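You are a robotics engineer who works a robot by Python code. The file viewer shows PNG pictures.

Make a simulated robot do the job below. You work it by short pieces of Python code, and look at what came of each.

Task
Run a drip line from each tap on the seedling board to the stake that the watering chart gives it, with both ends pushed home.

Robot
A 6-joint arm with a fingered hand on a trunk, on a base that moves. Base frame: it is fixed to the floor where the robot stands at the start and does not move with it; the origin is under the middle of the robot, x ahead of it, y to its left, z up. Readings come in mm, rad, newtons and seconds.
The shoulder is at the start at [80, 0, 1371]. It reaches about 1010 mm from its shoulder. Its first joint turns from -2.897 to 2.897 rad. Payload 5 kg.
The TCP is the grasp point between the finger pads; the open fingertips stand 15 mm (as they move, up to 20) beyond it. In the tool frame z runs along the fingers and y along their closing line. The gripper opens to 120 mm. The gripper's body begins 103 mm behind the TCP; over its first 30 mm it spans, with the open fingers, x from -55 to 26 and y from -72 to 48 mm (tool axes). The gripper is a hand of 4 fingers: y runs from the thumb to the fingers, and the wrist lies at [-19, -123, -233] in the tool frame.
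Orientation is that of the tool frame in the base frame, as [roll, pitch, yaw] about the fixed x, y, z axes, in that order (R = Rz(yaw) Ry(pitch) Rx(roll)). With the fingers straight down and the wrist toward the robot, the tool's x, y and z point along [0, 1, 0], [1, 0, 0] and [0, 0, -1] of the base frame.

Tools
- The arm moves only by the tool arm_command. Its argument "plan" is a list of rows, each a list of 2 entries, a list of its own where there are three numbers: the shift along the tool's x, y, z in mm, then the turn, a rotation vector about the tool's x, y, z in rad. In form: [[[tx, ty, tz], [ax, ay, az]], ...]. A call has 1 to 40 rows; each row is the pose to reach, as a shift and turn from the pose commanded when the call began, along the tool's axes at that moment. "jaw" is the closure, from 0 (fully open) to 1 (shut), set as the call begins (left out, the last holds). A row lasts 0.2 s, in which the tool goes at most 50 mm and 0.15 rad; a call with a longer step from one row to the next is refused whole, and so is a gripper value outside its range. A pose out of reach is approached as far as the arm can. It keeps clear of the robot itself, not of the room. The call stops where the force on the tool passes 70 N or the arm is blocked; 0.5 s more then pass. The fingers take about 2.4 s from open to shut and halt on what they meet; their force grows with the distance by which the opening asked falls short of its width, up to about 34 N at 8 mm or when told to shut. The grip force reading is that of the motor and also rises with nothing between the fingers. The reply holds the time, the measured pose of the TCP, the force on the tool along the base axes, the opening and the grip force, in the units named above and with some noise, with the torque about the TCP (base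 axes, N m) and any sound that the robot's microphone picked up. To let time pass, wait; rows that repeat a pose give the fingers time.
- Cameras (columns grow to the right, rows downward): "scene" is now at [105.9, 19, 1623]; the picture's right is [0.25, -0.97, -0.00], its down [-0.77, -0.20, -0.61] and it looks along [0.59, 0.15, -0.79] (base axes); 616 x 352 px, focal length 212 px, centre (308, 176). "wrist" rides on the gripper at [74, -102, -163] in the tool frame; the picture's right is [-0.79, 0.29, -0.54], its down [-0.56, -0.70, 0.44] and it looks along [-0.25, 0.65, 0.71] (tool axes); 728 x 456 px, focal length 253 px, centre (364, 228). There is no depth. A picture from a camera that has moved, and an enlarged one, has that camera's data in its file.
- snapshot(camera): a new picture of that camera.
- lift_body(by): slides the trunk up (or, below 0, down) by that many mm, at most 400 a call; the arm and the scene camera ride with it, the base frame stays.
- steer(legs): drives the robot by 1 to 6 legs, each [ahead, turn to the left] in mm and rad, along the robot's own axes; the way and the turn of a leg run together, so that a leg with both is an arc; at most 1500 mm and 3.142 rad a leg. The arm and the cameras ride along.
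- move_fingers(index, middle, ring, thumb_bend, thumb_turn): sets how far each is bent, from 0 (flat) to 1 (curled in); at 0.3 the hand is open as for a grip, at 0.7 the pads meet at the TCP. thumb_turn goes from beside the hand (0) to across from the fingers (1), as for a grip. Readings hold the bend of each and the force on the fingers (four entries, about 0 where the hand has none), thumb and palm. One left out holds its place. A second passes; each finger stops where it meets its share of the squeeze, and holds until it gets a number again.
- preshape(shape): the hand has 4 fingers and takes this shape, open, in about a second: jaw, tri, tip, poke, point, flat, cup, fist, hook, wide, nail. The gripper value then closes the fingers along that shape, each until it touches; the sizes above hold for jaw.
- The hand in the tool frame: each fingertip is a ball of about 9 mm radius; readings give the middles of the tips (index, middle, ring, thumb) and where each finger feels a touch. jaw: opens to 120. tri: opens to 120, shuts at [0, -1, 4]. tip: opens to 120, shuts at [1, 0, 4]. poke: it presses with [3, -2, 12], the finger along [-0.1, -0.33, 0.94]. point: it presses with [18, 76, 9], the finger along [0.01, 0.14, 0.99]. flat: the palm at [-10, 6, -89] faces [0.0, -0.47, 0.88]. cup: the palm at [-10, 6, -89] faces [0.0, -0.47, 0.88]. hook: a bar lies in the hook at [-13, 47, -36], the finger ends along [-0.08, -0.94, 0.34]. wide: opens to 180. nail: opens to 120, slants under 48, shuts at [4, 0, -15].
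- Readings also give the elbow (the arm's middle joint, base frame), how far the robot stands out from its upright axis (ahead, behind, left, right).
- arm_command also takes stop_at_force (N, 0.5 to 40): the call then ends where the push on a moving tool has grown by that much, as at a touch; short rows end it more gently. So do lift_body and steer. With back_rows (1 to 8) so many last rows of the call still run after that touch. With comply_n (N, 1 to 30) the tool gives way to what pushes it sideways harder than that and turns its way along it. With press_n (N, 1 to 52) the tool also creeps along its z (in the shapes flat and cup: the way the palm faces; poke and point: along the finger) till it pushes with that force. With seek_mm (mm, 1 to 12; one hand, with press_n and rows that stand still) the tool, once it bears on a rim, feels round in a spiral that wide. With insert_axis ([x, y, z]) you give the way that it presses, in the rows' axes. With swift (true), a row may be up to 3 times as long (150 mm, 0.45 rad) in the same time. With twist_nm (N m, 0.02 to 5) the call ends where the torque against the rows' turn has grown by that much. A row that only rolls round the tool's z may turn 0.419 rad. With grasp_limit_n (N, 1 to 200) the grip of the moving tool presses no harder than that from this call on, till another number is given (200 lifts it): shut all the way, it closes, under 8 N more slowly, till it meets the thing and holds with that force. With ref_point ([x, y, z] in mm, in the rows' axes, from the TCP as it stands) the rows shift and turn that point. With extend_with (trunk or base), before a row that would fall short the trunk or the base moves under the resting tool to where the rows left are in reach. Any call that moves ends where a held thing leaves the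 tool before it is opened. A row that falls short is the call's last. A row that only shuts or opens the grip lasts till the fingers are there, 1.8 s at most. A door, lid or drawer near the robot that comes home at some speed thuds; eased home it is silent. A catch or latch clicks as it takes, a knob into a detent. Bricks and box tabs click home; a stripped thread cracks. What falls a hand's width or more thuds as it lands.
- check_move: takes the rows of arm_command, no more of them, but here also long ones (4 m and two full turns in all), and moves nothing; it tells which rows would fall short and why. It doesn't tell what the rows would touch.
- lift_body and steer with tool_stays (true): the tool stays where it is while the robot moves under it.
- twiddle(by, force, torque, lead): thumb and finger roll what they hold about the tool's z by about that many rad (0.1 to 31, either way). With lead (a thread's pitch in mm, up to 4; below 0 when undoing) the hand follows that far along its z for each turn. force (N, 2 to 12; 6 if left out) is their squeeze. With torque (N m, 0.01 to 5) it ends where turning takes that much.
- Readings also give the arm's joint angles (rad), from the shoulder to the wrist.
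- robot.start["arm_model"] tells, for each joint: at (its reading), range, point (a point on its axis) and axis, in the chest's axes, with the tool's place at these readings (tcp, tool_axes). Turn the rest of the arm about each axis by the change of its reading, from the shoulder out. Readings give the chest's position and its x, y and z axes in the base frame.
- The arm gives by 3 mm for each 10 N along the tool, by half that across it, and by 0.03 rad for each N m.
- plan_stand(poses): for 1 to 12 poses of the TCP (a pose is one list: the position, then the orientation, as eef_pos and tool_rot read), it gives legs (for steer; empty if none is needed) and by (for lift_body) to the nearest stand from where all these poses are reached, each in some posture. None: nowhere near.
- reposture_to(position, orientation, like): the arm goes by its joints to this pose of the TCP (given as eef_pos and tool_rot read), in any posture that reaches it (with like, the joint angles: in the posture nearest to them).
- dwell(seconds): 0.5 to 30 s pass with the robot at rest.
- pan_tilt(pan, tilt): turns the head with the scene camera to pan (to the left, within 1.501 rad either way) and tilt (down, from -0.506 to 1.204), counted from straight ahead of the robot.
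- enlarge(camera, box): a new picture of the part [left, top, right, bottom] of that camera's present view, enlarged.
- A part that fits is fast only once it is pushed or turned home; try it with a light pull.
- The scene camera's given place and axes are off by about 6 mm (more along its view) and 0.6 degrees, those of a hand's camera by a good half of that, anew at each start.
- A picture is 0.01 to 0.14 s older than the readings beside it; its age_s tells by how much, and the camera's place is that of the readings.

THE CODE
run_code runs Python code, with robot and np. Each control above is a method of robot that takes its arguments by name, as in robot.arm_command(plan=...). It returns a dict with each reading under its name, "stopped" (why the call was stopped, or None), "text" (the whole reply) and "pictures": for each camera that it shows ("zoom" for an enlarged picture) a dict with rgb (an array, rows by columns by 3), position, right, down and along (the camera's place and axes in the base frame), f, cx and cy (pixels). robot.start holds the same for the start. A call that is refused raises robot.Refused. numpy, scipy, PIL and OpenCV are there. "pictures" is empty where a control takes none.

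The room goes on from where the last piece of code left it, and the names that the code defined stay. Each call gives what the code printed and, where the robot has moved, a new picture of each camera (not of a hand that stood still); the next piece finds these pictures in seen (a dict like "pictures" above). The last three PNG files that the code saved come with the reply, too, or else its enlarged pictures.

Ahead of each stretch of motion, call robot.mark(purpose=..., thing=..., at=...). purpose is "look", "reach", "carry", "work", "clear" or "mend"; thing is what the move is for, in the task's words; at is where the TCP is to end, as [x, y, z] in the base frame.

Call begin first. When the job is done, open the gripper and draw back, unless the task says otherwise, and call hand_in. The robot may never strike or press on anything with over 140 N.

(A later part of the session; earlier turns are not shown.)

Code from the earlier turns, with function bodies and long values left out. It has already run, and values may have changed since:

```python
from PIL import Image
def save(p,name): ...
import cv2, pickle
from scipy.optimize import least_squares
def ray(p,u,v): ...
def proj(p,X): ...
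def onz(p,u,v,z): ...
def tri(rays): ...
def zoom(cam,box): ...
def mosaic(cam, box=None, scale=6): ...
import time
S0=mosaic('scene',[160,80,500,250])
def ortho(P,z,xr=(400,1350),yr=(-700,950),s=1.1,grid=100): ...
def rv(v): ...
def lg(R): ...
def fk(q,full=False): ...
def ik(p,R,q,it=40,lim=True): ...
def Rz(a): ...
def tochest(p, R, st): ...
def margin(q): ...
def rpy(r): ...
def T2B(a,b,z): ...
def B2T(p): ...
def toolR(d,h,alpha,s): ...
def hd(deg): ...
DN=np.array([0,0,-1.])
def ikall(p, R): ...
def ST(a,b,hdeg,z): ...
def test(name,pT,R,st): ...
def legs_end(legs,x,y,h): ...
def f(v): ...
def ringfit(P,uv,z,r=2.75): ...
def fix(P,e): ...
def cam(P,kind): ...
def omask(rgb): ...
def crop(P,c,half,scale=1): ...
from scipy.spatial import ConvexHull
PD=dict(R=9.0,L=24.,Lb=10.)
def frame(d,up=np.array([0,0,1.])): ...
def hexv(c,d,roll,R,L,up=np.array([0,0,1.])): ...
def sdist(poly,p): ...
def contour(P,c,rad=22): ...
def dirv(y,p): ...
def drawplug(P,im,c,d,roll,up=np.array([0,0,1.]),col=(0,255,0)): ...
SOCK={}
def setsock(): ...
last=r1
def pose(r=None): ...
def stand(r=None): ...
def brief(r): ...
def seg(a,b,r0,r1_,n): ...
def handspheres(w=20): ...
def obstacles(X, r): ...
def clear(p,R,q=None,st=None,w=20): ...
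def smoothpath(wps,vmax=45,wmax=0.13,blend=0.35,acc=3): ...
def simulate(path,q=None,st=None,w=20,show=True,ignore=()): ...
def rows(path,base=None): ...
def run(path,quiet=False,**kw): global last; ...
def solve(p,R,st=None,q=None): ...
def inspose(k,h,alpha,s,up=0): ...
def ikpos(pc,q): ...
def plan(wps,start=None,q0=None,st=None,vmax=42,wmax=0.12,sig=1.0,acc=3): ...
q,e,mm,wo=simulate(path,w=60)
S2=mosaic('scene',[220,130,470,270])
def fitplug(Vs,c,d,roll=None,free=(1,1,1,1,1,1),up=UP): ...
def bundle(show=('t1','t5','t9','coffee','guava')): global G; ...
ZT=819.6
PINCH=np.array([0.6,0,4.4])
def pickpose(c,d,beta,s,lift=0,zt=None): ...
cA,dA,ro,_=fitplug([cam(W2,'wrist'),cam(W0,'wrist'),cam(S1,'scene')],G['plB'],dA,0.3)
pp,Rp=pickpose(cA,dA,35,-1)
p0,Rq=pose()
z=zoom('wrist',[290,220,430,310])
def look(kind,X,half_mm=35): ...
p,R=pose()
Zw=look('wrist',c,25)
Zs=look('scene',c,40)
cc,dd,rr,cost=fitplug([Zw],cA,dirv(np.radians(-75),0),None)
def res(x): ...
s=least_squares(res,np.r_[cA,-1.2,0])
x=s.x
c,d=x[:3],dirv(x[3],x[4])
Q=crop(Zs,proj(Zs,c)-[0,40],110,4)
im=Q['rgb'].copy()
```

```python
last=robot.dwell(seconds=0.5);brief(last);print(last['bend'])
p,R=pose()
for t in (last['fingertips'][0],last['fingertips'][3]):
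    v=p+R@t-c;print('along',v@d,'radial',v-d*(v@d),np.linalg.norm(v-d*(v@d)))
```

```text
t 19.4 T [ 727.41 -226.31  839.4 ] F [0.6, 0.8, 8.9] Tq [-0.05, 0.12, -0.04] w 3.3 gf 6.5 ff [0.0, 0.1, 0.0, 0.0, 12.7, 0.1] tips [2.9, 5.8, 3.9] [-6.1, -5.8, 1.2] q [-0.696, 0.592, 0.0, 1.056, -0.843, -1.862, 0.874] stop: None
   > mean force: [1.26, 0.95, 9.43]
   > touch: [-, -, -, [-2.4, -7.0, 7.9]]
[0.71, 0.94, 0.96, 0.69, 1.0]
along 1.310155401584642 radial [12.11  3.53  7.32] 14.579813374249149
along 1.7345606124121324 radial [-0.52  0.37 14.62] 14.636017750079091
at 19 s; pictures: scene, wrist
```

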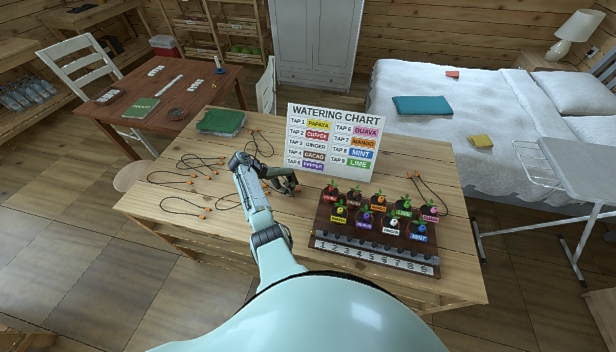

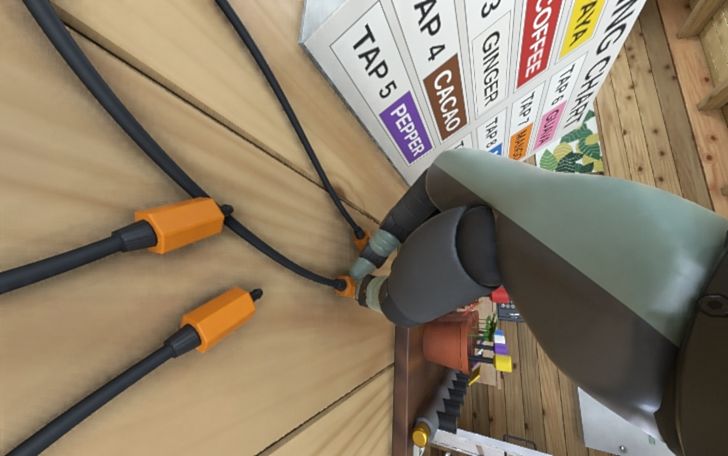

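```python
p0,Rq=pose()
robot.mark(purpose='mend',thing='first end of the drip line nearest the board',at=list(p0+[0,0,35]))
run([(p0+[0,0,h],Rp) for h in (4,14,27,35)],quiet=True)
last=robot.preshape(shape='nail');brief(last)
p0,Rq=pose();run([(p0,Rq)],jaw=0.78);print(last['bend'],last['fingertips'])
p,R=pose();c=p+R@np.array([4,0,0])
Zw=look('wrist',c,45);Zs=look('scene',c,50);save(Zw,'a.png');save(crop(Zs,proj(Zs,c)-[0,30],170,2.5),'b.png')
```

```text
t 21.6 T [ 727.43 -227.39  854.6 ] F [-0.3, -0.2, -0.2] Tq [-0.02, 0.01, -0.02] w 112.3 gf 0.0 ff [0.0, 0.0, 0.1, 0.0, 0.0, 0.1] tips [-0.6, 64.2, 4.9] [0.0, -67.9, 3.3] q [-0.698, 0.585, 0.0, 1.115, -0.855, -1.899, 0.831] stop: None
t 23.8 T [ 727.43 -227.39  854.6 ] F [-0.6, 0.0, 0.1] Tq [0.02, 0.0, 0.0] w 27.4 gf 0.2 ff [0.0, 0.0, 0.0, 0.0, 0.1, 0.0] tips [4.2, 21.4, -15.1] [2.8, -25.2, -17.0] q [-0.698, 0.585, 0.0, 1.115, -0.855, -1.899, 0.831] stop: None
   > mean force: [-0.03, -0.01, -0.09]
   > joints allow a turn about the tool's z of: [0.524, -2.443]
   miss [0. 0. 0.] [0. 0. 0.]
[0.72, 0.93, 0.95, 0.48, 1.0] [[4.2, 21.4, -15.1], [-11.8, -3.8, -56.6], [-32.4, -8.3, -65.8], [2.8, -25.2, -17.0]]
at 24 s; pictures: scene, wrist, a.png, b.png
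```

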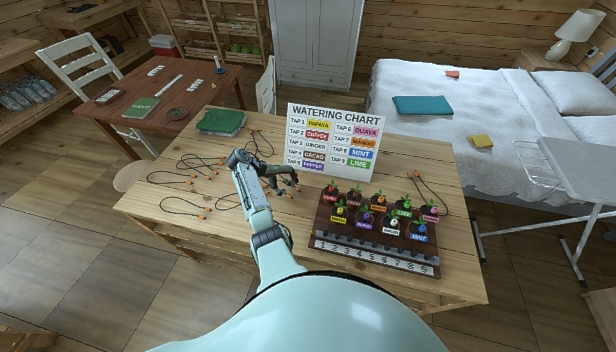

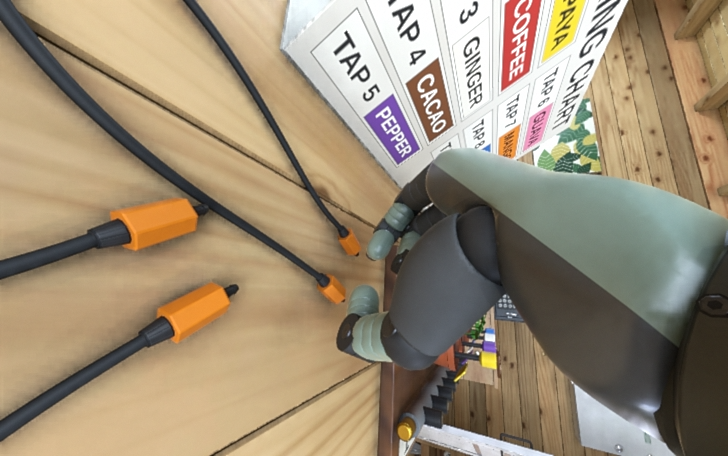

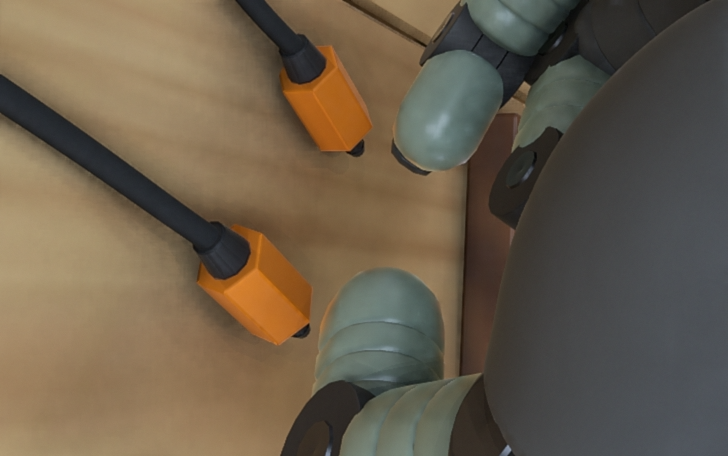

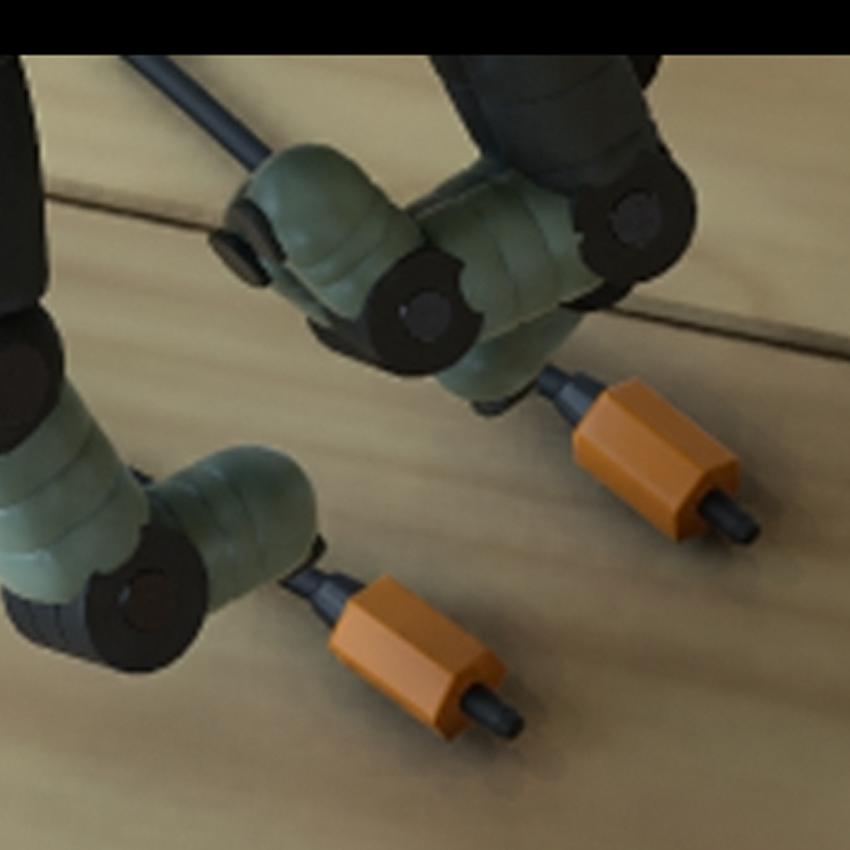

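```python
Qs=crop(Zs,proj(Zs,c)-[0,30],170,2.5)
def ontoolx(P,uv,x):
    o,d=ray(P,*uv);o=R.T@(o-p);d=R.T@d;return o+d*(x-o[0])/d[0]
print('ring PIP',ontoolx(Qs,(636,217),-43),'ring DIP',ontoolx(Qs,(427,316),-42),'thumb IP',ontoolx(Qs,(146,598),-7))
cA,dA,ro,cost=fitplug([Zw,Zs],np.array([756,47,827.5]),dA,None);print(cA,dA,np.degrees(np.arctan2(dA[1],dA[0])),np.degrees(ro),cost)
yp=np.array([2.0,30,1.9]);yp/=np.linalg.norm(yp);CG=rv(np.cross([0,1,0],yp));PINCH=np.array([0.9,-0.3,5.2])
def pickpose(c,d,beta,s,lift=0,zt=None):
    d=np.array([d[0],d[1],0.]);R=toolR(d,DN,np.radians(90-beta),s)@CG.T
    return np.array([c[0],c[1],(zt or ZT)+10.0+lift])-R@PINCH,R
ZT=820.
pp,Rp=pickpose(cA,dA,40,-1);print(solve(pp,Rp),solve(pp+[0,0,25],Rp))
```

```text
ring PIP [-43.    30.2  -38.56] ring DIP [-42.    -4.21 -45.39] thumb IP [ -7.   -48.16 -20.14]
[749.91  46.34 828.19] [-0.09 -1.    0.03] -95.05114022965951 -42.03354504840207 29.033899304011914
[-0.76  0.57  0.    1.02 -0.96 -1.84  0.86] [-0.76  0.56  0.    1.1  -0.98 -1.88  0.79]
at 24 s; pictures: none, as the robot has not moved
```

```python
def handspheres(w=20):
    S=seg((1,w/2+9,5),(6,w/2+22,-16),9,10,3)+seg((6,w/2+22,-16),(10,48,-38),10,11,3)+seg((10,48,-38),(12,40,-80),11,14,4)
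    S+=seg((0,-w/2-9,4),(1,-w/2-26,-12),9,10,3)+seg((1,-w/2-26,-12),(3,-50,-45),10,14,3)+seg((3,-50,-45),(8,-40,-100),14,18,4)
    for x,dz in ((-12,8),(-34,0)): S+=seg((x,30,-38.6+dz),(x,42,-80),11,13,4)+seg((x,30,-38.6+dz),(x,-4,-45+dz),11,10,3)
    for x in (-42,-15,10): S+=seg((x,32,-88),(x,-40,-140),17,22,5)
    S+=seg((-19,-50,-140),(-19,-123,-233),40,55,5)+seg((78,-108,-170),(10,-100,-200),22,10,4)
    return np.array(S)
run(plan([(pp+[0,0,34],Rp)]),quiet=True)
last=robot.preshape(shape='tip')
p0,Rq=pose();run([(p0,Rq)],jaw=0.76,quiet=True)
path=[(pp+[0,0,h],Rp) for h in (27,17,9,5,2.5,1,0,-0.8,-1.5)]
run(path,stop_at_force=3)
p,R=pose();save(look('wrist',p+R@PINCH,25),'a.png')
```

```text
t 30.7 T [ 717.03 -222.11  836.9 ] F [0.3, -0.1, 1.2] Tq [0.03, 0.06, 0.03] w 28.7 gf 0.1 ff [0.0, 0.0, 0.1, 0.1, 0.9, 0.1] tips [0.9, 23.3, 4.8] [-0.2, -25.1, 2.1] q [-0.761, 0.571, 0.0, 1.016, -0.963, -1.841, 0.86] stop: stopped in row 8: the force on the tool changed by as much as was asked; the commanded pose now lies on the row's line, as far along as the tool got
   > touch: [-, -, -, [3.4, -29.0, 15.4]]
   > joints allow a turn about the tool's z of: [0.349, -2.443]
   > stopped in row 8: the force on the tool changed by as much as was asked; the commanded pose now lies on the row's line, as far along as the tool got
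   miss [-0.77  0.94  3.83] [ 0.09 -0.2  -0.27]
at 31 s; pictures: scene, wrist, a.png
```

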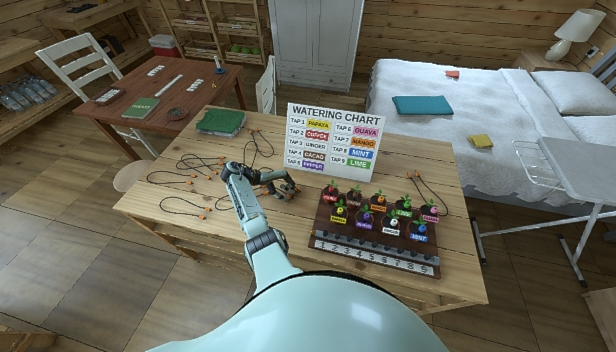

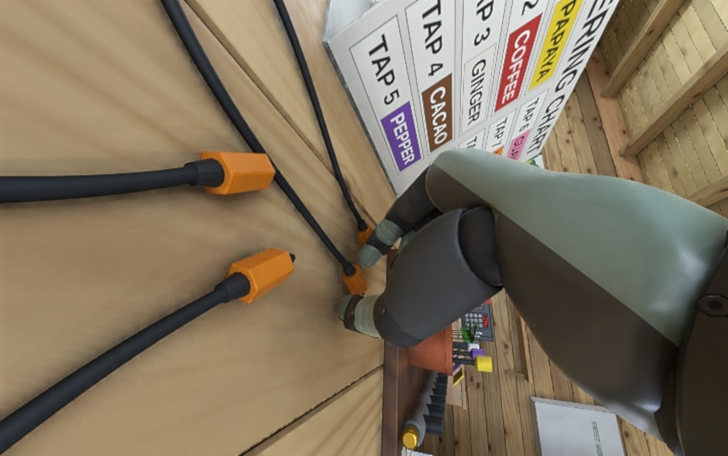

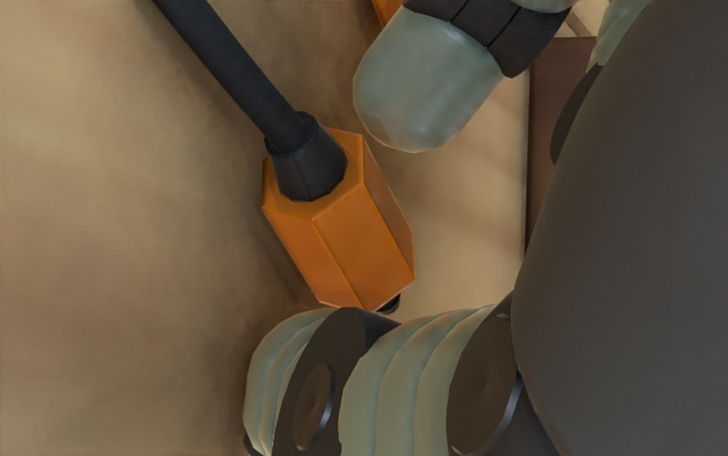

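```python
p0,Rq=pose()
run([(p0,Rq)]*6,jaw=1.0,grasp_limit_n=10)
p,R=pose();save(look('wrist',p+R@PINCH,25),'a.png');Zs=look('scene',p+R@PINCH,40);save(crop(Zs,proj(Zs,p+R@PINCH),100,3),'b.png')
```

```text
t 33.4 T [ 719.15 -222.71  839.  ] F [1.0, 0.9, 5.2] Tq [0.0, 0.04, -0.01] w 3.0 gf 10.6 ff [6.2, 0.0, 0.0, 0.0, 7.3, 0.0] tips [3.8, 2.2, 4.0] [-2.4, -9.5, 2.1] q [-0.763, 0.569, 0.0, 1.025, -0.967, -1.843, 0.859] stop: None
   > mean force: [0.04, 0.16, 3.54]
   > touch: [[5.3, 0.2, 5.6], -, -, [0.6, -9.5, 8.3]]
   > joints allow a turn about the tool's z of: [0.349, -2.443]
   miss [ 2.13 -0.6   2.1 ] [ 0.08 -0.19 -0.03]
at 33 s; pictures: scene, wrist, a.png, b.png
```

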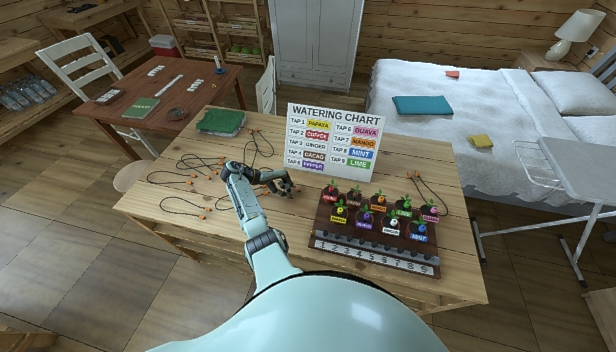

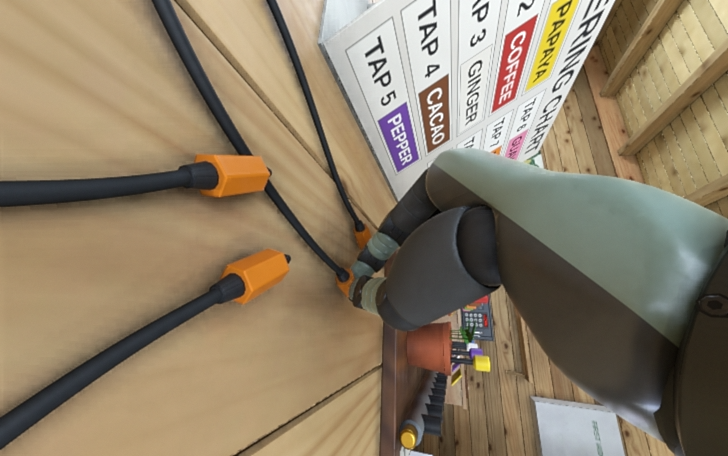

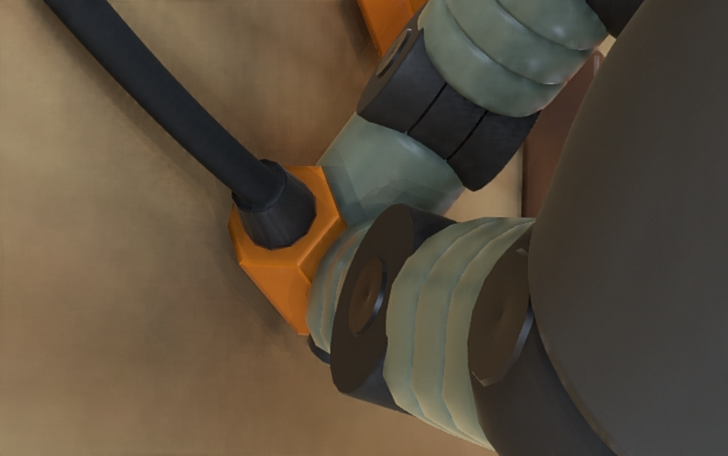

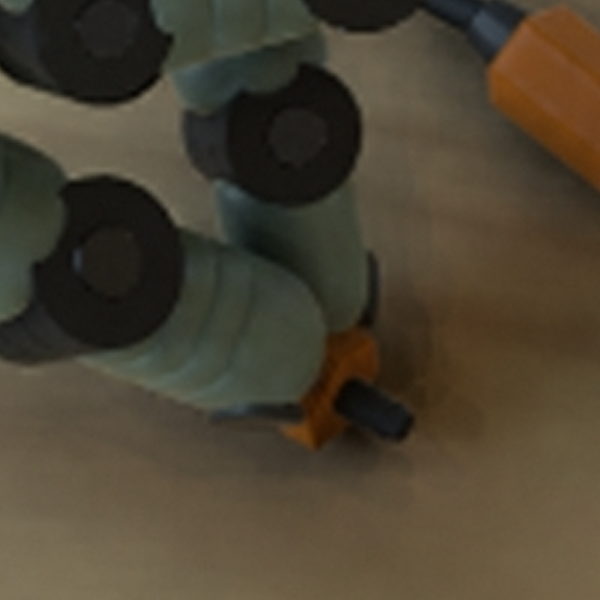

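```python
p0,Rq=pose()
yp=np.array([1.4,46,1.5]);yp/=np.linalg.norm(yp);CG=rv(np.cross([0,1,0],yp));PINCH=np.array([3.6,-1.2,-15.7])
def pickpose(c,d,beta,s,lift=0,zt=None):
    d=np.array([d[0],d[1],0.]);R=toolR(d,DN,np.radians(90-beta),s)@CG.T
    return np.array([c[0],c[1],(zt or ZT)+11.0+lift])-R@PINCH,R
pp,Rp=pickpose(cA,dA,35,-1)
run(plan([(p0+[0,0,8],Rq),(pp+[0,0,42],Rp)]),quiet=True)
last=robot.preshape(shape='nail')
p0,Rq=pose();run([(p0,Rq)],jaw=0.78)
p,R=pose();Zw=look('wrist',cA,40);Zs=look('scene',cA,50)
cA,dA,ro,cost=fitplug([Zw,Zs],cA,dA,None);print(cA,dA,np.degrees(np.arctan2(dA[1],dA[0])),np.degrees(ro),cost)
im=Zw['rgb'].copy();drawplug(Zw,im,cA,dA,ro);Image.fromarray(im).save('a.png')
```

```text
t 38.6 T [ 713.6  -233.54  856.1 ] F [0.7, -0.1, 0.4] Tq [0.02, -0.02, 0.01] w 27.6 gf 0.0 ff [0.0, 0.1, 0.0, 0.1, 0.0, 0.0] tips [3.7, 21.6, -14.9] [2.8, -23.9, -16.3] q [-0.737, 0.494, 0.0, 1.239, -0.934, -1.866, 0.75] stop: None
   > mean force: [0.02, -0.04, -0.14]
   > joints allow a turn about the tool's z of: [0.349, -2.618]
   miss [0.04 0.09 0.  ] [0. 0. 0.]
[744.66  48.49 828.62] [-0.11 -0.99  0.02] -96.38532714250618 -42.10734988305749 27.87625324725969
at 39 s; pictures: scene, wrist, a.png
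```

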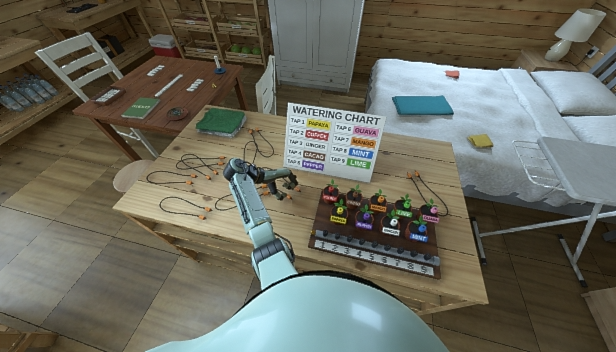

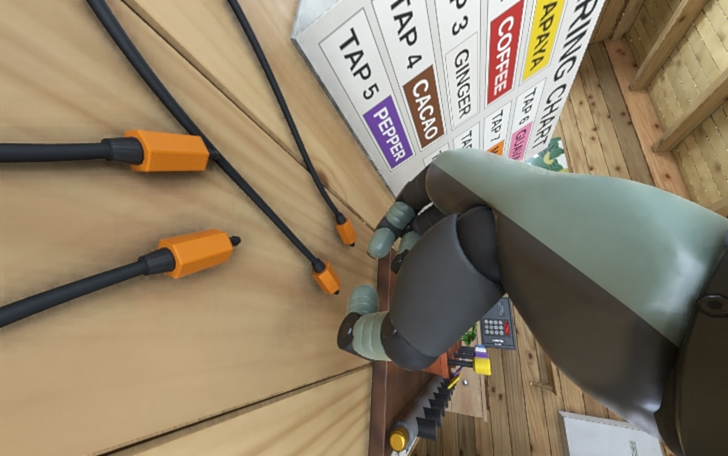

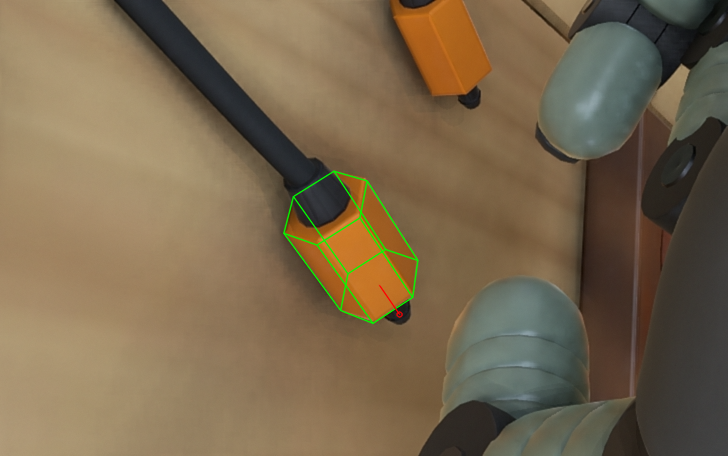

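```python
pp,Rp=pickpose(cA,dA,35,-1)
robot.mark(purpose='reach',thing='first end of the drip line nearest the board',at=list(pp))
path=[(pp+[0,0,h],Rp) for h in (34,22,12,6,3,1.5,0.5,-0.5,-1.5,-2.5)]
run(path,stop_at_force=3)
p0,Rq=pose()
run([(p0,Rq)]*6,jaw=1.0,grasp_limit_n=6,press_n=3,insert_axis=(Rq.T@DN).tolist())
p,R=pose();Zw=look('wrist',p+R@PINCH,25);save(Zw,'a.png');Zs=look('scene',p+R@PINCH,40);save(crop(Zs,proj(Zs,p+R@PINCH),100,3),'b.png')
```

```text
t 41.8 T [ 708.93 -232.61  819.8 ] F [1.1, -0.9, 1.7] Tq [0.04, 0.02, -0.02] w 26.7 gf 0.1 ff [0.0, 0.0, 0.0, 0.0, 1.8, 0.0] tips [3.7, 21.6, -14.9] [1.8, -23.3, -16.3] q [-0.735, 0.49, 0.0, 1.155, -0.888, -1.826, 0.859] stop: stopped in row 10: the force on the tool changed by as much as was asked; the commanded pose now lies on the row's line, as far along as the tool got
   > touch: [-, -, -, [10.6, -17.7, -6.1]]
   > joints allow a turn about the tool's z of: [0.524, -2.618]
   > stopped in row 10: the force on the tool changed by as much as was asked; the commanded pose now lies on the row's line, as far along as the tool got
   miss [0.43 0.35 2.03] [ 0.05 -0.09 -0.07]
t 44.0 T [ 709.16 -232.27  819.8 ] F [0.5, -1.0, 2.9] Tq [0.01, -0.01, -0.01] w 9.6 gf 5.7 ff [6.3, 0.0, 0.1, 0.1, 5.4, 0.1] tips [5.3, 12.3, -15.1] [1.4, -17.1, -17.1] q [-0.735, 0.49, 0.0, 1.154, -0.888, -1.824, 0.86] stop: None
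   > mean force: [0.38, -0.28, 2.91]
   > touch: [[6.1, 5.4, -13.2], -, -, [3.8, -8.9, -12.9]]
   > joints allow a turn about the tool's z of: [0.524, -2.618]
   miss [0.24 0.34 0.  ] [-0.01 -0.05 -0.02]
at 44 s; pictures: scene, wrist, a.png, b.png
```

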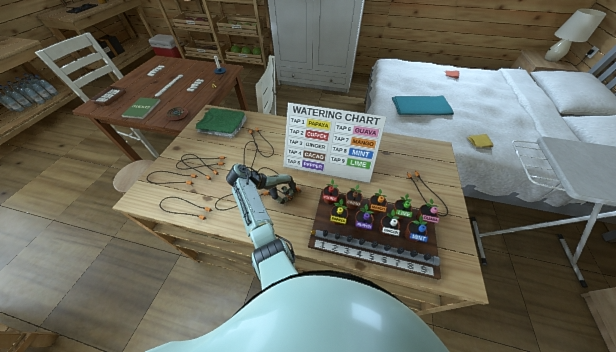

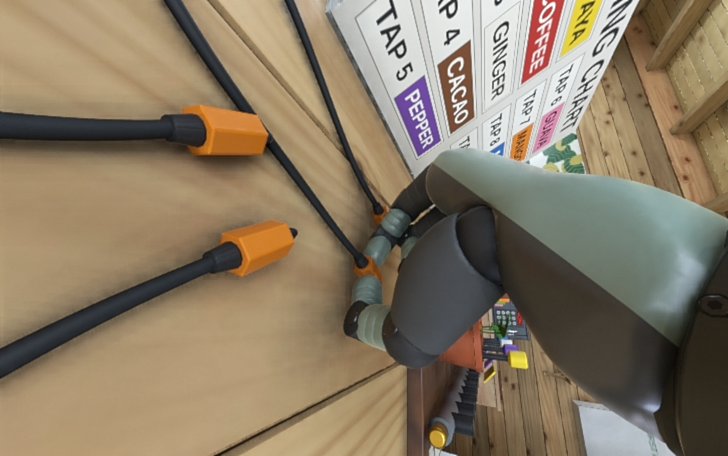

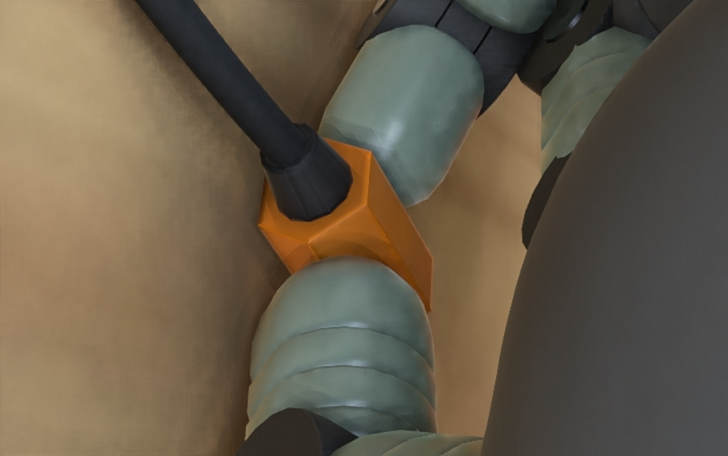

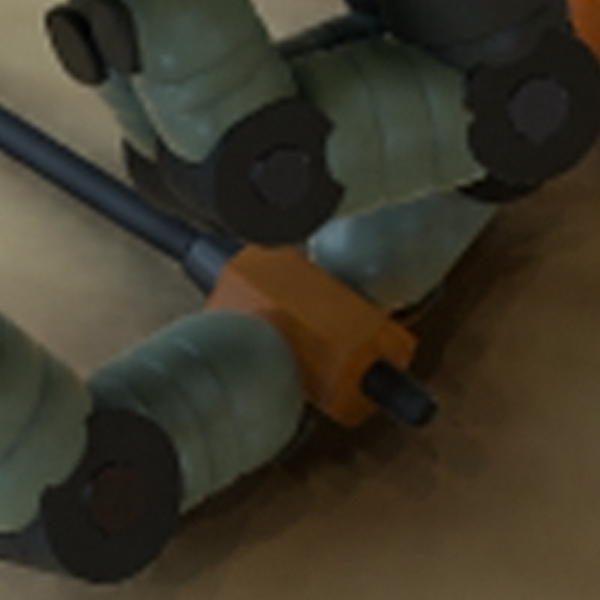

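```python
def omask2(sub):
    f=sub.astype(float)+1;r,g,b=f[...,0],f[...,1],f[...,2]
    m=((g/r<0.68)&(g/r>0.36)&(b/r<0.36)&(r>45))|((r>205)&(r-g>55)&(g>b)&(g/r>0.45))
    return cv2.morphologyEx(m.astype(np.uint8),cv2.MORPH_OPEN,np.ones((3,3),np.uint8))
def edgepts(P,c,occ=None):
    uv=proj(P,c);dep=(c-P['position'])@P['along'];s=P['f']/dep;h=int(24*s)
    x0,y0=max(0,int(uv[0]-h)),max(0,int(uv[1]-h));sub=P['rgb'][y0:int(uv[1]+h),x0:int(uv[0]+h)]
    m=omask2(sub);n,lab,st,ce=cv2.connectedComponentsWithStats(m)
    ok=[i for i in range(1,n) if st[i,4]>6*s*s and np.linalg.norm(ce[i]+[x0,y0]-uv)<15*s]
    if not ok: return None
    m=np.isin(lab,ok).astype(np.uint8);cs_,_=cv2.findContours(m,cv2.RETR_LIST,cv2.CHAIN_APPROX_NONE)
    cc=np.vstack([k[:,0] for k in cs_ if len(k)>3*s]).astype(float)
    mb=cv2.GaussianBlur(m.astype(np.float32),(0,0),1.5);gy,gx=np.gradient(mb);ii=cc.astype(int);nn=-np.stack([gx[ii[:,1],ii[:,0]],gy[ii[:,1],ii[:,0]]],1);nn/=np.linalg.norm(nn,axis=1,keepdims=True)+1e-9
    E=cc+0.5*nn;kind=np.zeros(len(E))
    if s>4:
        g=cv2.GaussianBlur(sub[...,0].astype(np.float32)+sub[...,1],(0,0),1.3);g=np.log(g+10);gy,gx=np.gradient(g)
        ed=cv2.Canny((gx*4000).astype(np.int16),(gy*4000).astype(np.int16),18,36,L2gradient=True)>0
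        ed&=cv2.erode(m,np.ones((9,9),np.uint8))>0;I=np.argwhere(ed)[:,::-1].astype(float);E=np.vstack([E,I]);kind=np.r_[kind,np.ones(len(I))]
    E=E+[x0+.5,y0+.5];keep=np.ones(len(E),bool)
    if occ is not None:
        for X in occ:
            dd=(X[:3]-P['position'])@P['along']
            if dd>30 and np.linalg.norm(X[:3]-P['position'])<np.linalg.norm(c-P['position'])+1: keep&=np.linalg.norm(E-proj(P,X[:3]),axis=1)>(X[3]+1.2)*P['f']/dd
    k=max(1,int(s/3));return E[keep][::k],kind[keep][::k],s,E[kind==0][::k*2]
CIRC=np.linspace(0,2*np.pi,16,endpoint=False)
def modelsegs(P,c,d,roll,up):
    V=hexv(c,d,roll,PD['R']-0.15,PD['L'],up);U=proj(P,V);o=P['position'];S=[]
    side=[(o-(V[i]+V[(i+1)%6])/2)@((V[i]+V[(i+1)%6])/2-c-d*11)>0 for i in range(6)];fr=(o-c-d*11)@d>0;bk=(o-c+d*11)@d<0
    for i in range(6):
        j=(i+1)%6
        if side[i] or fr: S.append((U[i],U[j]))
        if side[i] or bk: S.append((U[6+i],U[6+j]))
        if side[i] or side[i-1]: S.append((U[i],U[6+i]))
    _,u,v=frame(d,up);ring=np.outer(np.cos(CIRC),u)+np.outer(np.sin(CIRC),v);S2=[]
    for on,(a0,r0,a1,r1) in ((bk,(-11,PD['c0'],-11-PD['cl'],PD['c1'])),(fr,(11,2.2,20,1.9))):
        if on:
            Q=proj(P,np.vstack([c+d*a0+r0*ring,c+d*a1+r1*ring]));Hh=Q[ConvexHull(Q).vertices];S2+=list(zip(Hh,np.roll(Hh,-1,0)))
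    return np.array(S),np.array(S2).reshape(-1,2,2),U
def segdist(E,S):
    A=S[:,0];D=S[:,1]-A;t=np.clip(((E[:,None]-A)*D).sum(2)/((D*D).sum(1)+1e-9),0,1)
    return np.linalg.norm(E[:,None]-A-t[...,None]*D,axis=2).min(1)
PD.update(c0=4.3,c1=3.2,cl=8.)
def tipocc(r=None):
    r=r or last;p,R=pose(r);ix,th=np.array(r['fingertips'][0]),np.array(r['fingertips'][3])
    S=seg(th,th+[0,-23,-3.5],9.6,10,5)+seg(ix,ix+[1.5,16,-13.5],9.2,9.5,4)+seg(th+[0,-23,-3.5],(3,-55,-55),11,13,5)
    for x,dz in ((-12,8),(-34,0)): S+=seg((x,30,-38.6+dz),(x,-4,-45+dz),12,11,5)+seg((x,-4,-45+dz),(x,-7,-65+dz),11,9,3)
    S=np.array(S);return np.c_[p+S[:,:3]@R.T,S[:,3]]
def fit2(Vs,c0,d0,roll=None,occ=None,sc=(3,3,3),sd=15,up=None,extra=None,draw='a.png',Rprior=np.eye(3)):
    up=frame(d0)[1] if up is None else up;_,u,v=frame(d0,up);Ds=[edgepts(P,c0,occ) for P in Vs];VD=[(P,D) for P,D in zip(Vs,Ds) if D is not None and len(D[0])>8]
    def un(x): d=d0+x[3]*u+x[4]*v;return c0+x[:3],d/np.linalg.norm(d)
    def res(x,fs):
        c,d=un(x);out=[]
        for i,(P,(E,kind,s,All)) in enumerate(VD):
            off=x[6:8]*s if s<4 and len(VD)>1 else 0
            S,S2,U=modelsegs(P,c,d,x[5],up);Ee=E+off;e=np.empty(len(E));k0=kind==0
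            e[k0]=np.abs(sdist(U,Ee[k0]))
            if len(S2): e[k0]=np.minimum(e[k0],segdist(Ee[k0],S2))
            if (~k0).any(): e[~k0]=segdist(Ee[~k0],S)
            f=fs*(1 if s>4 else 1.5)
            out+=[np.sqrt(np.log1p((e/s/f)**2)+1e-9)*np.where(k0,1,0.7)*0.5,np.sqrt(np.log1p((np.maximum(sdist(U,All+off),0)/s/f/2)**2)+1e-9)*0.5]
        out+=[(Rprior.T@x[:3])/sc,x[3:5]/np.radians(sd),x[6:8]/0.5]
        if extra: out.append(extra(c,d))
        return np.concatenate(out)
    sols=[]
    for r0 in ((0,0.26,0.52,0.78) if roll is None else (roll,roll+0.3,roll-0.3)):
        x=np.r_[0,0,0,0,0,r0,0,0]
        for fs in (1.5,0.6,0.25): s=least_squares(res,x,args=(fs,),x_scale=[1,1,1,.1,.1,.1,1,1],max_nfev=30);x=s.x
        sols.append((s.cost,x))
    cost,x=min(sols,key=lambda t:t[0]);c,d=un(x)
    if draw:
        ims=[]
        for P in Vs:
            s=P['f']/((c-P['position'])@P['along']);Q=crop(P,proj(P,c),27*s,400/(54*s));im=Q['rgb'].copy();S,S2,U=modelsegs(Q,c,d,x[5],up)
            for a,b in list(S)+list(S2): cv2.line(im,tuple(((a-.5)*16).astype(int)),tuple(((b-.5)*16).astype(int)),(0,255,0),1,cv2.LINE_AA,4)
            for t in (20,-19): cv2.circle(im,tuple(((proj(Q,c+t*d)-.5)*16).astype(int)),40,(255,0,0),1,cv2.LINE_AA,4)
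            ims.append(cv2.resize(im,(400,400)))
        Image.fromarray(np.hstack(ims)).save(draw)
    return c,d,x[5],cost/max(1,sum(len(D[0]) for _,D in VD)),x[6:8]
HELD={}
def inhand(d_nom=None,usescene=True,draw='a.png'):
    p,R=pose();m=(np.array(last['fingertips'][0])+last['fingertips'][3])/2
    d0=HELD['d'] if d_nom is None else d_nom;n=np.array([0,0,1.])-d0*d0[2];n/=np.linalg.norm(n)
    c0=HELD['c'] if d_nom is None else m+3*n
    Vs=[look('wrist',p+R@c0,28)]+([look('scene',p+R@c0,40)] if usescene else [])
    c,d,ro,cost,off=fit2(Vs,p+R@c0,R@d0,HELD.get('roll') if d_nom is None else None,tipocc(),sc=(4,1.0,4),up=R@n,draw=draw,Rprior=R)
    HELD.update(c=R.T@(c-p),d=R.T@d,roll=ro,Vs=Vs);dt=HELD['d']
    print('held c',HELD['c'],'rel. tips',HELD['c']-m,'alpha %.1f yaw %.1f roll %.0f cost %.3f'%(np.degrees(np.arctan2(dt[0],dt[2])),np.degrees(np.arcsin(dt[1])),np.degrees(ro),cost),'off',off,'tip',HELD['c']+20*dt)
p0,Rq=pose()
robot.mark(purpose='carry',thing='first end of the drip line to tap 6',at=list(SOCK['t6']+[0,0,11]))
run([(p0+[0,0,h],Rq) for h in (4,12,20)])
t=time.time();inhand(Rp.T@np.array([dA[0],dA[1],0]));print(time.time()-t)
```

```text
t 45.1 T [ 707.31 -231.24  839.7 ] F [0.8, -0.5, -0.2] Tq [-0.01, 0.01, 0.02] w 8.4 gf 3.3 ff [2.8, 0.0, 0.0, 0.0, 2.8, 0.0] tips [4.7, 11.9, -13.7] [2.1, -16.6, -15.9] q [-0.735, 0.49, 0.0, 1.213, -0.902, -1.862, 0.812] stop: None
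   > touch: [[3.9, 4.8, -14.4], -, -, [2.6, -8.8, -13.9]]
   > joints allow a turn about the tool's z of: [0.698, -2.618]
   miss [-1.85  1.03 -0.1 ] [ 0.08  0.13 -0.1 ]
held c [  3.4   -1.72 -11.02] rel. tips [0.   0.63 3.78] alpha -59.1 yaw 0.7 roll 16 cost 0.115 off [-0.22  0.45] tip [-13.76  -1.47  -0.75]
5.947575807571411
at 45 s; pictures: scene, wrist, a.png
```

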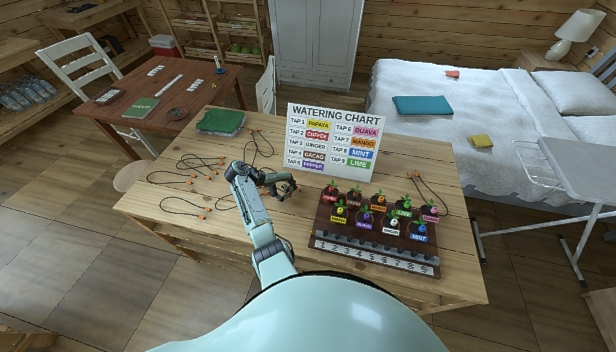

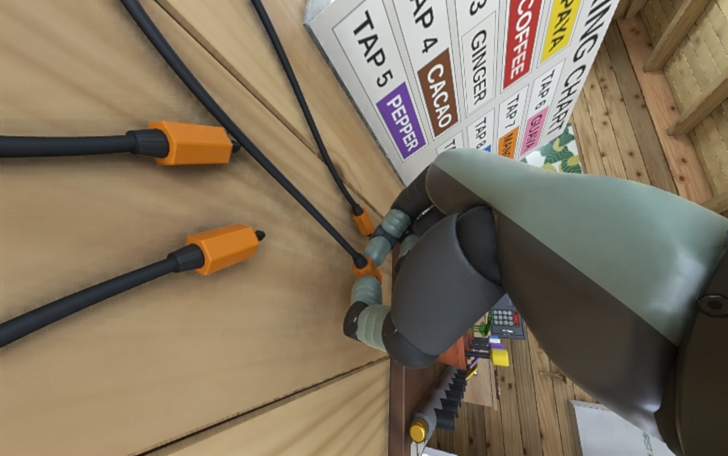

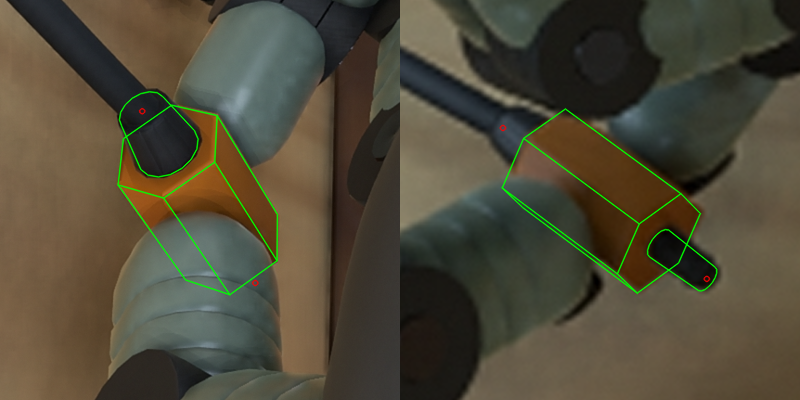

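```python
p0,Rq=pose()
run([(p0,Rq)]*4,jaw=1.0,grasp_limit_n=10)
inhand()
```

```text
t 46.1 T [ 707.25 -231.11  839.5 ] F [-0.2, 0.3, 0.5] Tq [-0.02, 0.0, 0.02] w 8.8 gf 4.9 ff [4.4, 0.0, 0.1, 0.0, 4.4, 0.0] tips [4.8, 12.2, -14.7] [2.1, -16.6, -15.9] q [-0.735, 0.49, 0.0, 1.211, -0.902, -1.862, 0.813] stop: None
   > mean force: [0.0, -0.07, 0.08]
   > touch: [[4.5, 5.6, -16.1], -, -, [3.1, -9.0, -15.4]]
   > joints allow a turn about the tool's z of: [0.698, -2.618]
   miss [-0.06  0.13 -0.2 ] [-0.13 -0.12 -0.02]
held c [  3.64  -1.52 -11.47] rel. tips [0.19 0.68 3.83] alpha -58.8 yaw 2.9 roll 19 cost 0.115 off [-0.1   0.41] tip [-13.45  -0.5   -1.14]
at 46 s; pictures: scene, wrist, a.png
```

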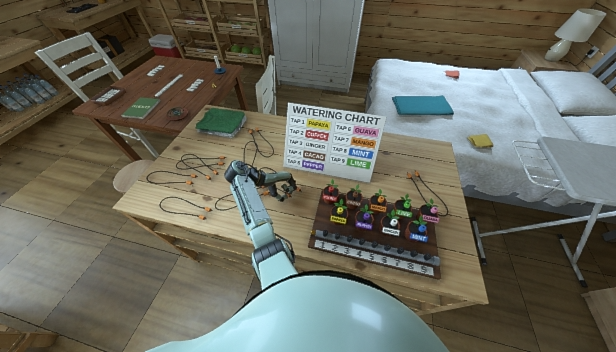

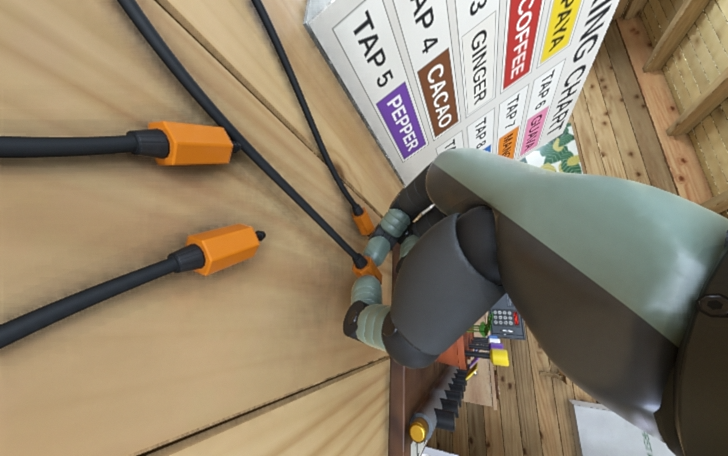

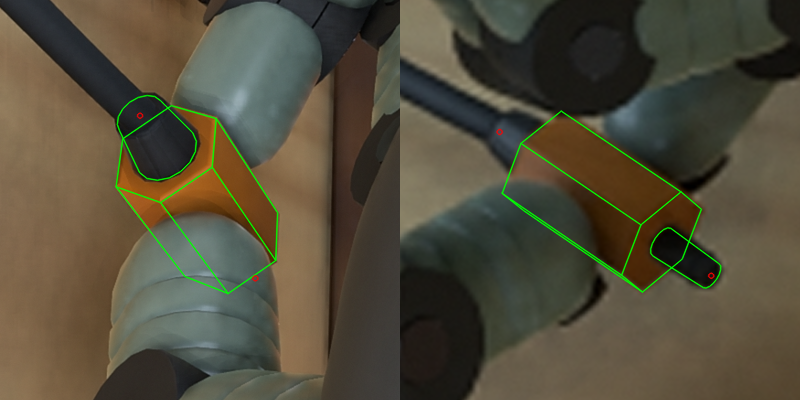

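```python
p0,Rq=pose()
run([(p0,Rq)]*4,jaw=1.0,grasp_limit_n=22)
inhand()
```

```text
t 47.0 T [ 707.25 -231.11  839.5 ] F [-0.2, -0.7, -0.9] Tq [0.0, -0.04, -0.01] w 7.4 gf 10.4 ff [8.8, 0.1, 0.0, 0.1, 8.6, 0.0] tips [4.8, 12.2, -14.7] [1.8, -15.5, -16.2] q [-0.735, 0.49, 0.0, 1.211, -0.902, -1.862, 0.813] stop: None
   > mean force: [0.06, 0.35, -0.22]
   > touch: [[2.8, 5.5, -14.0], -, -, [1.2, -8.8, -12.7]]
   > joints allow a turn about the tool's z of: [0.698, -2.618]
   miss [0. 0. 0.] [0. 0. 0.]
held c [  3.44  -1.4  -11.11] rel. tips [0.14 0.25 4.34] alpha -59.2 yaw 2.8 roll 21 cost 0.106 off [-0.13  0.34] tip [-13.72  -0.41  -0.88]
at 47 s; pictures: scene, wrist, a.png
```

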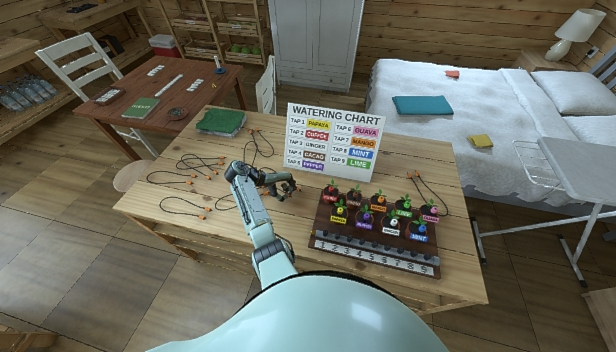

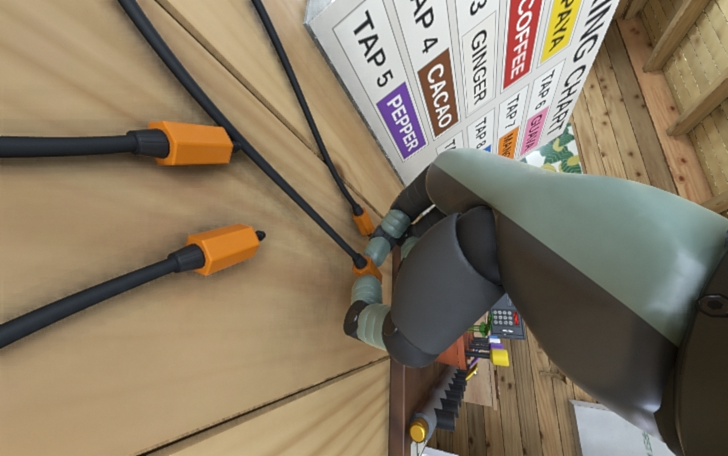

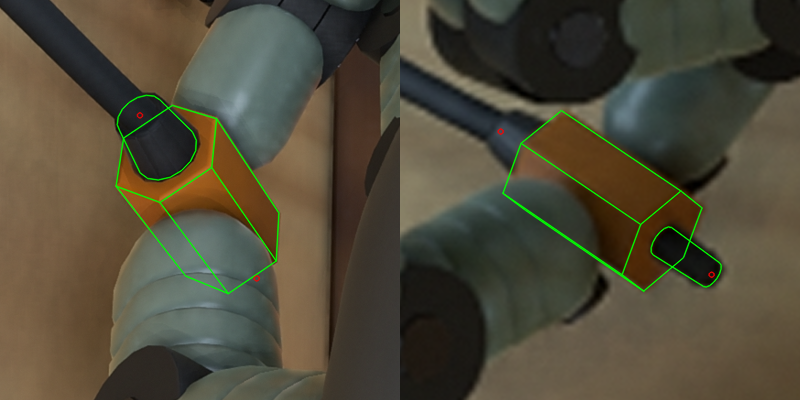

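```python
def handspheres(w=14):
    S=seg((4.5,w/2+7,-15),(6,w/2+23,-28.5),9,10,3)+seg((6,w/2+23,-28.5),(10,54,-48),10,11,3)+seg((10,54,-48),(12,40,-85),11,14,4)
    S+=seg((2,-w/2-9,-16.5),(2,-w/2-32,-20),9.5,11,3)+seg((2,-w/2-32,-20),(3,-54,-52),11,14,3)+seg((3,-54,-52),(8,-40,-100),14,18,4)
    S+=[(x,y,-7.5,1.5) for x in (-4,9) for y in (w/2+1,-w/2-3.5)]
    for x,dz in ((-12,8),(-34,0)): S+=seg((x,30,-38.6+dz),(x,42,-80),11,13,4)+seg((x,30,-38.6+dz),(x,-4,-45+dz),11,10,3)+[(x,-7,-65+dz,9)]
    for x in (-42,-15,10): S+=seg((x,32,-88),(x,-40,-140),17,22,5)
    S+=seg((-19,-50,-140),(-19,-123,-233),40,55,5)+seg((78,-108,-170),(10,-100,-200),22,10,4)
    return np.array(S)
def heldR(d,h):
    """tool orientation that points the held plug along d, with the fingers leaning toward h"""
    def fr(d,h): d=d/np.linalg.norm(d);h=h-d*(h@d);h=h/np.linalg.norm(h);return np.stack([d,h,np.cross(d,h)],1)
    return fr(np.asarray(d,float),np.asarray(h,float))@fr(HELD['d'],np.array([0,0,1.])).T
def heldpose(c,d,h): R=heldR(d,h);return np.asarray(c,float)-R@HELD['c'],R
def ins(k,h,up=0): return heldpose(SOCK[k]+[0,0,11+up],DN,hd(h))
S2c=cam(S2,'scene');print('R loop',[B2T(onz(S2c,*uv,823)).round() for uv in [(1230,330),(1320,415),(1367,485),(1340,515),(1235,435)]],'table right',B2T(onz(S2c,1453,350,820)),B2T(onz(S2c,1480,470,820)),'front',B2T(onz(S2c,600,800,820)))
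S0c=cam(S0,'scene');tr=[(632,763),(560,766),(490,761),(430,761),(380,769),(348,792),(337,820),(350,843),(390,853),(450,849),(520,833),(580,819),(625,814)]
L=np.array([onz(S0c,*uv,823) for uv in tr]);print('cord',np.linalg.norm(np.diff(L,axis=0),axis=1).sum())
for pT in ((680,-260,1100),(640,-300,1350),(570,-500,1420),(570,-800,1420),(720,-950,1340),(600,-950,1150)):
    print(pT,[None if (q:=solve(*heldpose(T2B(*pT),hd(-90)*np.cos(np.radians(ro_))+DN*np.sin(np.radians(ro_)),hd(0)*np.cos(np.radians(el))+DN*np.sin(np.radians(el))))) is None else q[[3,4,5,6]].round(1).tolist() for ro_,el in ((0,60),(0,30),(0,0),(45,0),(89,0))])
print(solve(*ins('t9',-20)),solve(*ins('t9',0)))
```

```text
R loop [array([ 926., -813.,  823.]), array([ 863., -871.,  823.]), array([ 810., -896.,  823.]), array([ 781., -874.,  823.]), array([ 830., -809.,  823.])] table right [ 950.1  -977.76  820.  ] [ 843.94 -977.35  820.  ] front [ 472.39 -415.15  820.  ]
cord 440.1023490240915
(680, -260, 1100) [[2.2, -1.2, -1.6, 0.3], [2.1, -1.6, -1.3, 0.9], [1.7, -2.2, -1.3, 1.6], [1.8, -1.8, -1.7, 1.8], [2.1, -1.3, -1.9, 2.1]]
(640, -300, 1350) [[2.4, -1.4, -1.9, -0.6], [2.5, -1.4, -1.4, -0.0], [2.4, -1.9, -1.0, 0.8], [2.3, -1.8, -1.5, 1.0], [2.4, -1.6, -2.0, 1.2]]
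(570, -500, 1420) [[2.8, -1.3, -2.4, -1.4], [3.0, -0.9, -1.9, -0.8], [2.9, -1.0, -0.8, 0.2], [2.9, -1.4, -1.5, 0.3], [2.8, -1.7, -2.2, 0.3]]
(570, -800, 1420) [[2.4, 0.7, -2.1, -0.2], [2.6, 0.7, -1.5, -0.1], [2.5, 0.6, -0.6, -0.2], [2.7, 0.1, -1.6, 0.7], [2.5, 0.3, -2.4, 1.4]]
(720, -950, 1340) [[1.9, 0.5, -1.5, -0.6], [1.9, 0.7, -0.9, -0.6], [1.8, 1.5, -0.3, -1.2], [2.0, 0.0, -0.9, 0.7], [1.9, 0.2, -1.7, 1.2]]
(600, -950, 1150) [[2.1, 0.7, -1.3, -0.9], [1.9, 1.2, -0.8, -1.1], [1.7, 2.3, -0.6, -2.0], [2.0, 0.5, -0.5, 0.3], [2.1, 0.4, -1.4, 1.0]]
[ 0.62 -0.32  0.    2.06 -0.61 -0.77  1.94] [ 0.94 -0.31  0.    2.05  0.32 -0.66  0.92]
at 47 s; pictures: none, as the robot has not moved
```

```python
def go(path,w=14,ignore=(),minc=3,**kw):
    q,e,mm,wo=simulate(path,w=w,ignore=ignore)
    txt=robot.check_move(plan=rows(path))['text']
    if e>1 or 'would fall short' in txt or min(v[0] for v in wo.values())<minc:
        print('NOT RUN',txt.split('\n')[0]);raise RuntimeError('path')
    return run(path,**kw)
def tilt(h,el): return hd(h)*np.cos(np.radians(el))+DN*np.sin(np.radians(el))
robot.mark(purpose='carry',thing='first end of the drip line to tap 9',at=list(ins('t9',-15)[0]))
p0,Rq=pose()
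path=plan([(p0+[0,0,30],Rq),heldpose(T2B(715,-250,1100),hd(-100),tilt(0,45)),heldpose(T2B(735,-330,1440),hd(-90),tilt(0,20))],vmax=36)
go(path)
S3=mosaic('scene',[150,0,480,290],3);save(S3,'a.png')
```

```text
rows 20 ikerr 0.0 margin 0.11 dq 0.12 min|j6| 1.17 wd 652 qend [-0.65  0.62  2.38 -1.18 -1.17  0.01] [('table', (30, 0)), ('pot coffee', (104, 0)), ('board', (116, 0)), ('leaf coffee', (125, 2))]
t 51.5 T [ 742.71 -340.48 1437.5 ] F [-0.5, -0.3, -0.5] Tq [0.04, -0.02, 0.01] w 6.7 gf 10.6 ff [13.9, 0.0, 0.0, 0.0, 14.1, 0.0] tips [6.0, 11.1, -15.2] [3.4, -15.5, -15.8] q [-0.648, 0.62, 0.0, 2.381, -1.171, -1.173, 0.01] stop: None
   > touch: [[4.1, 4.8, -12.3], -, -, [3.8, -9.2, -12.8]]
   > joints allow a turn about the tool's z of: [1.745, -1.222]
   miss [ 0.02 -1.78 -0.98] [ 0.13  0.19 -0.04]
at 55 s; pictures: scene, wrist, a.png
```

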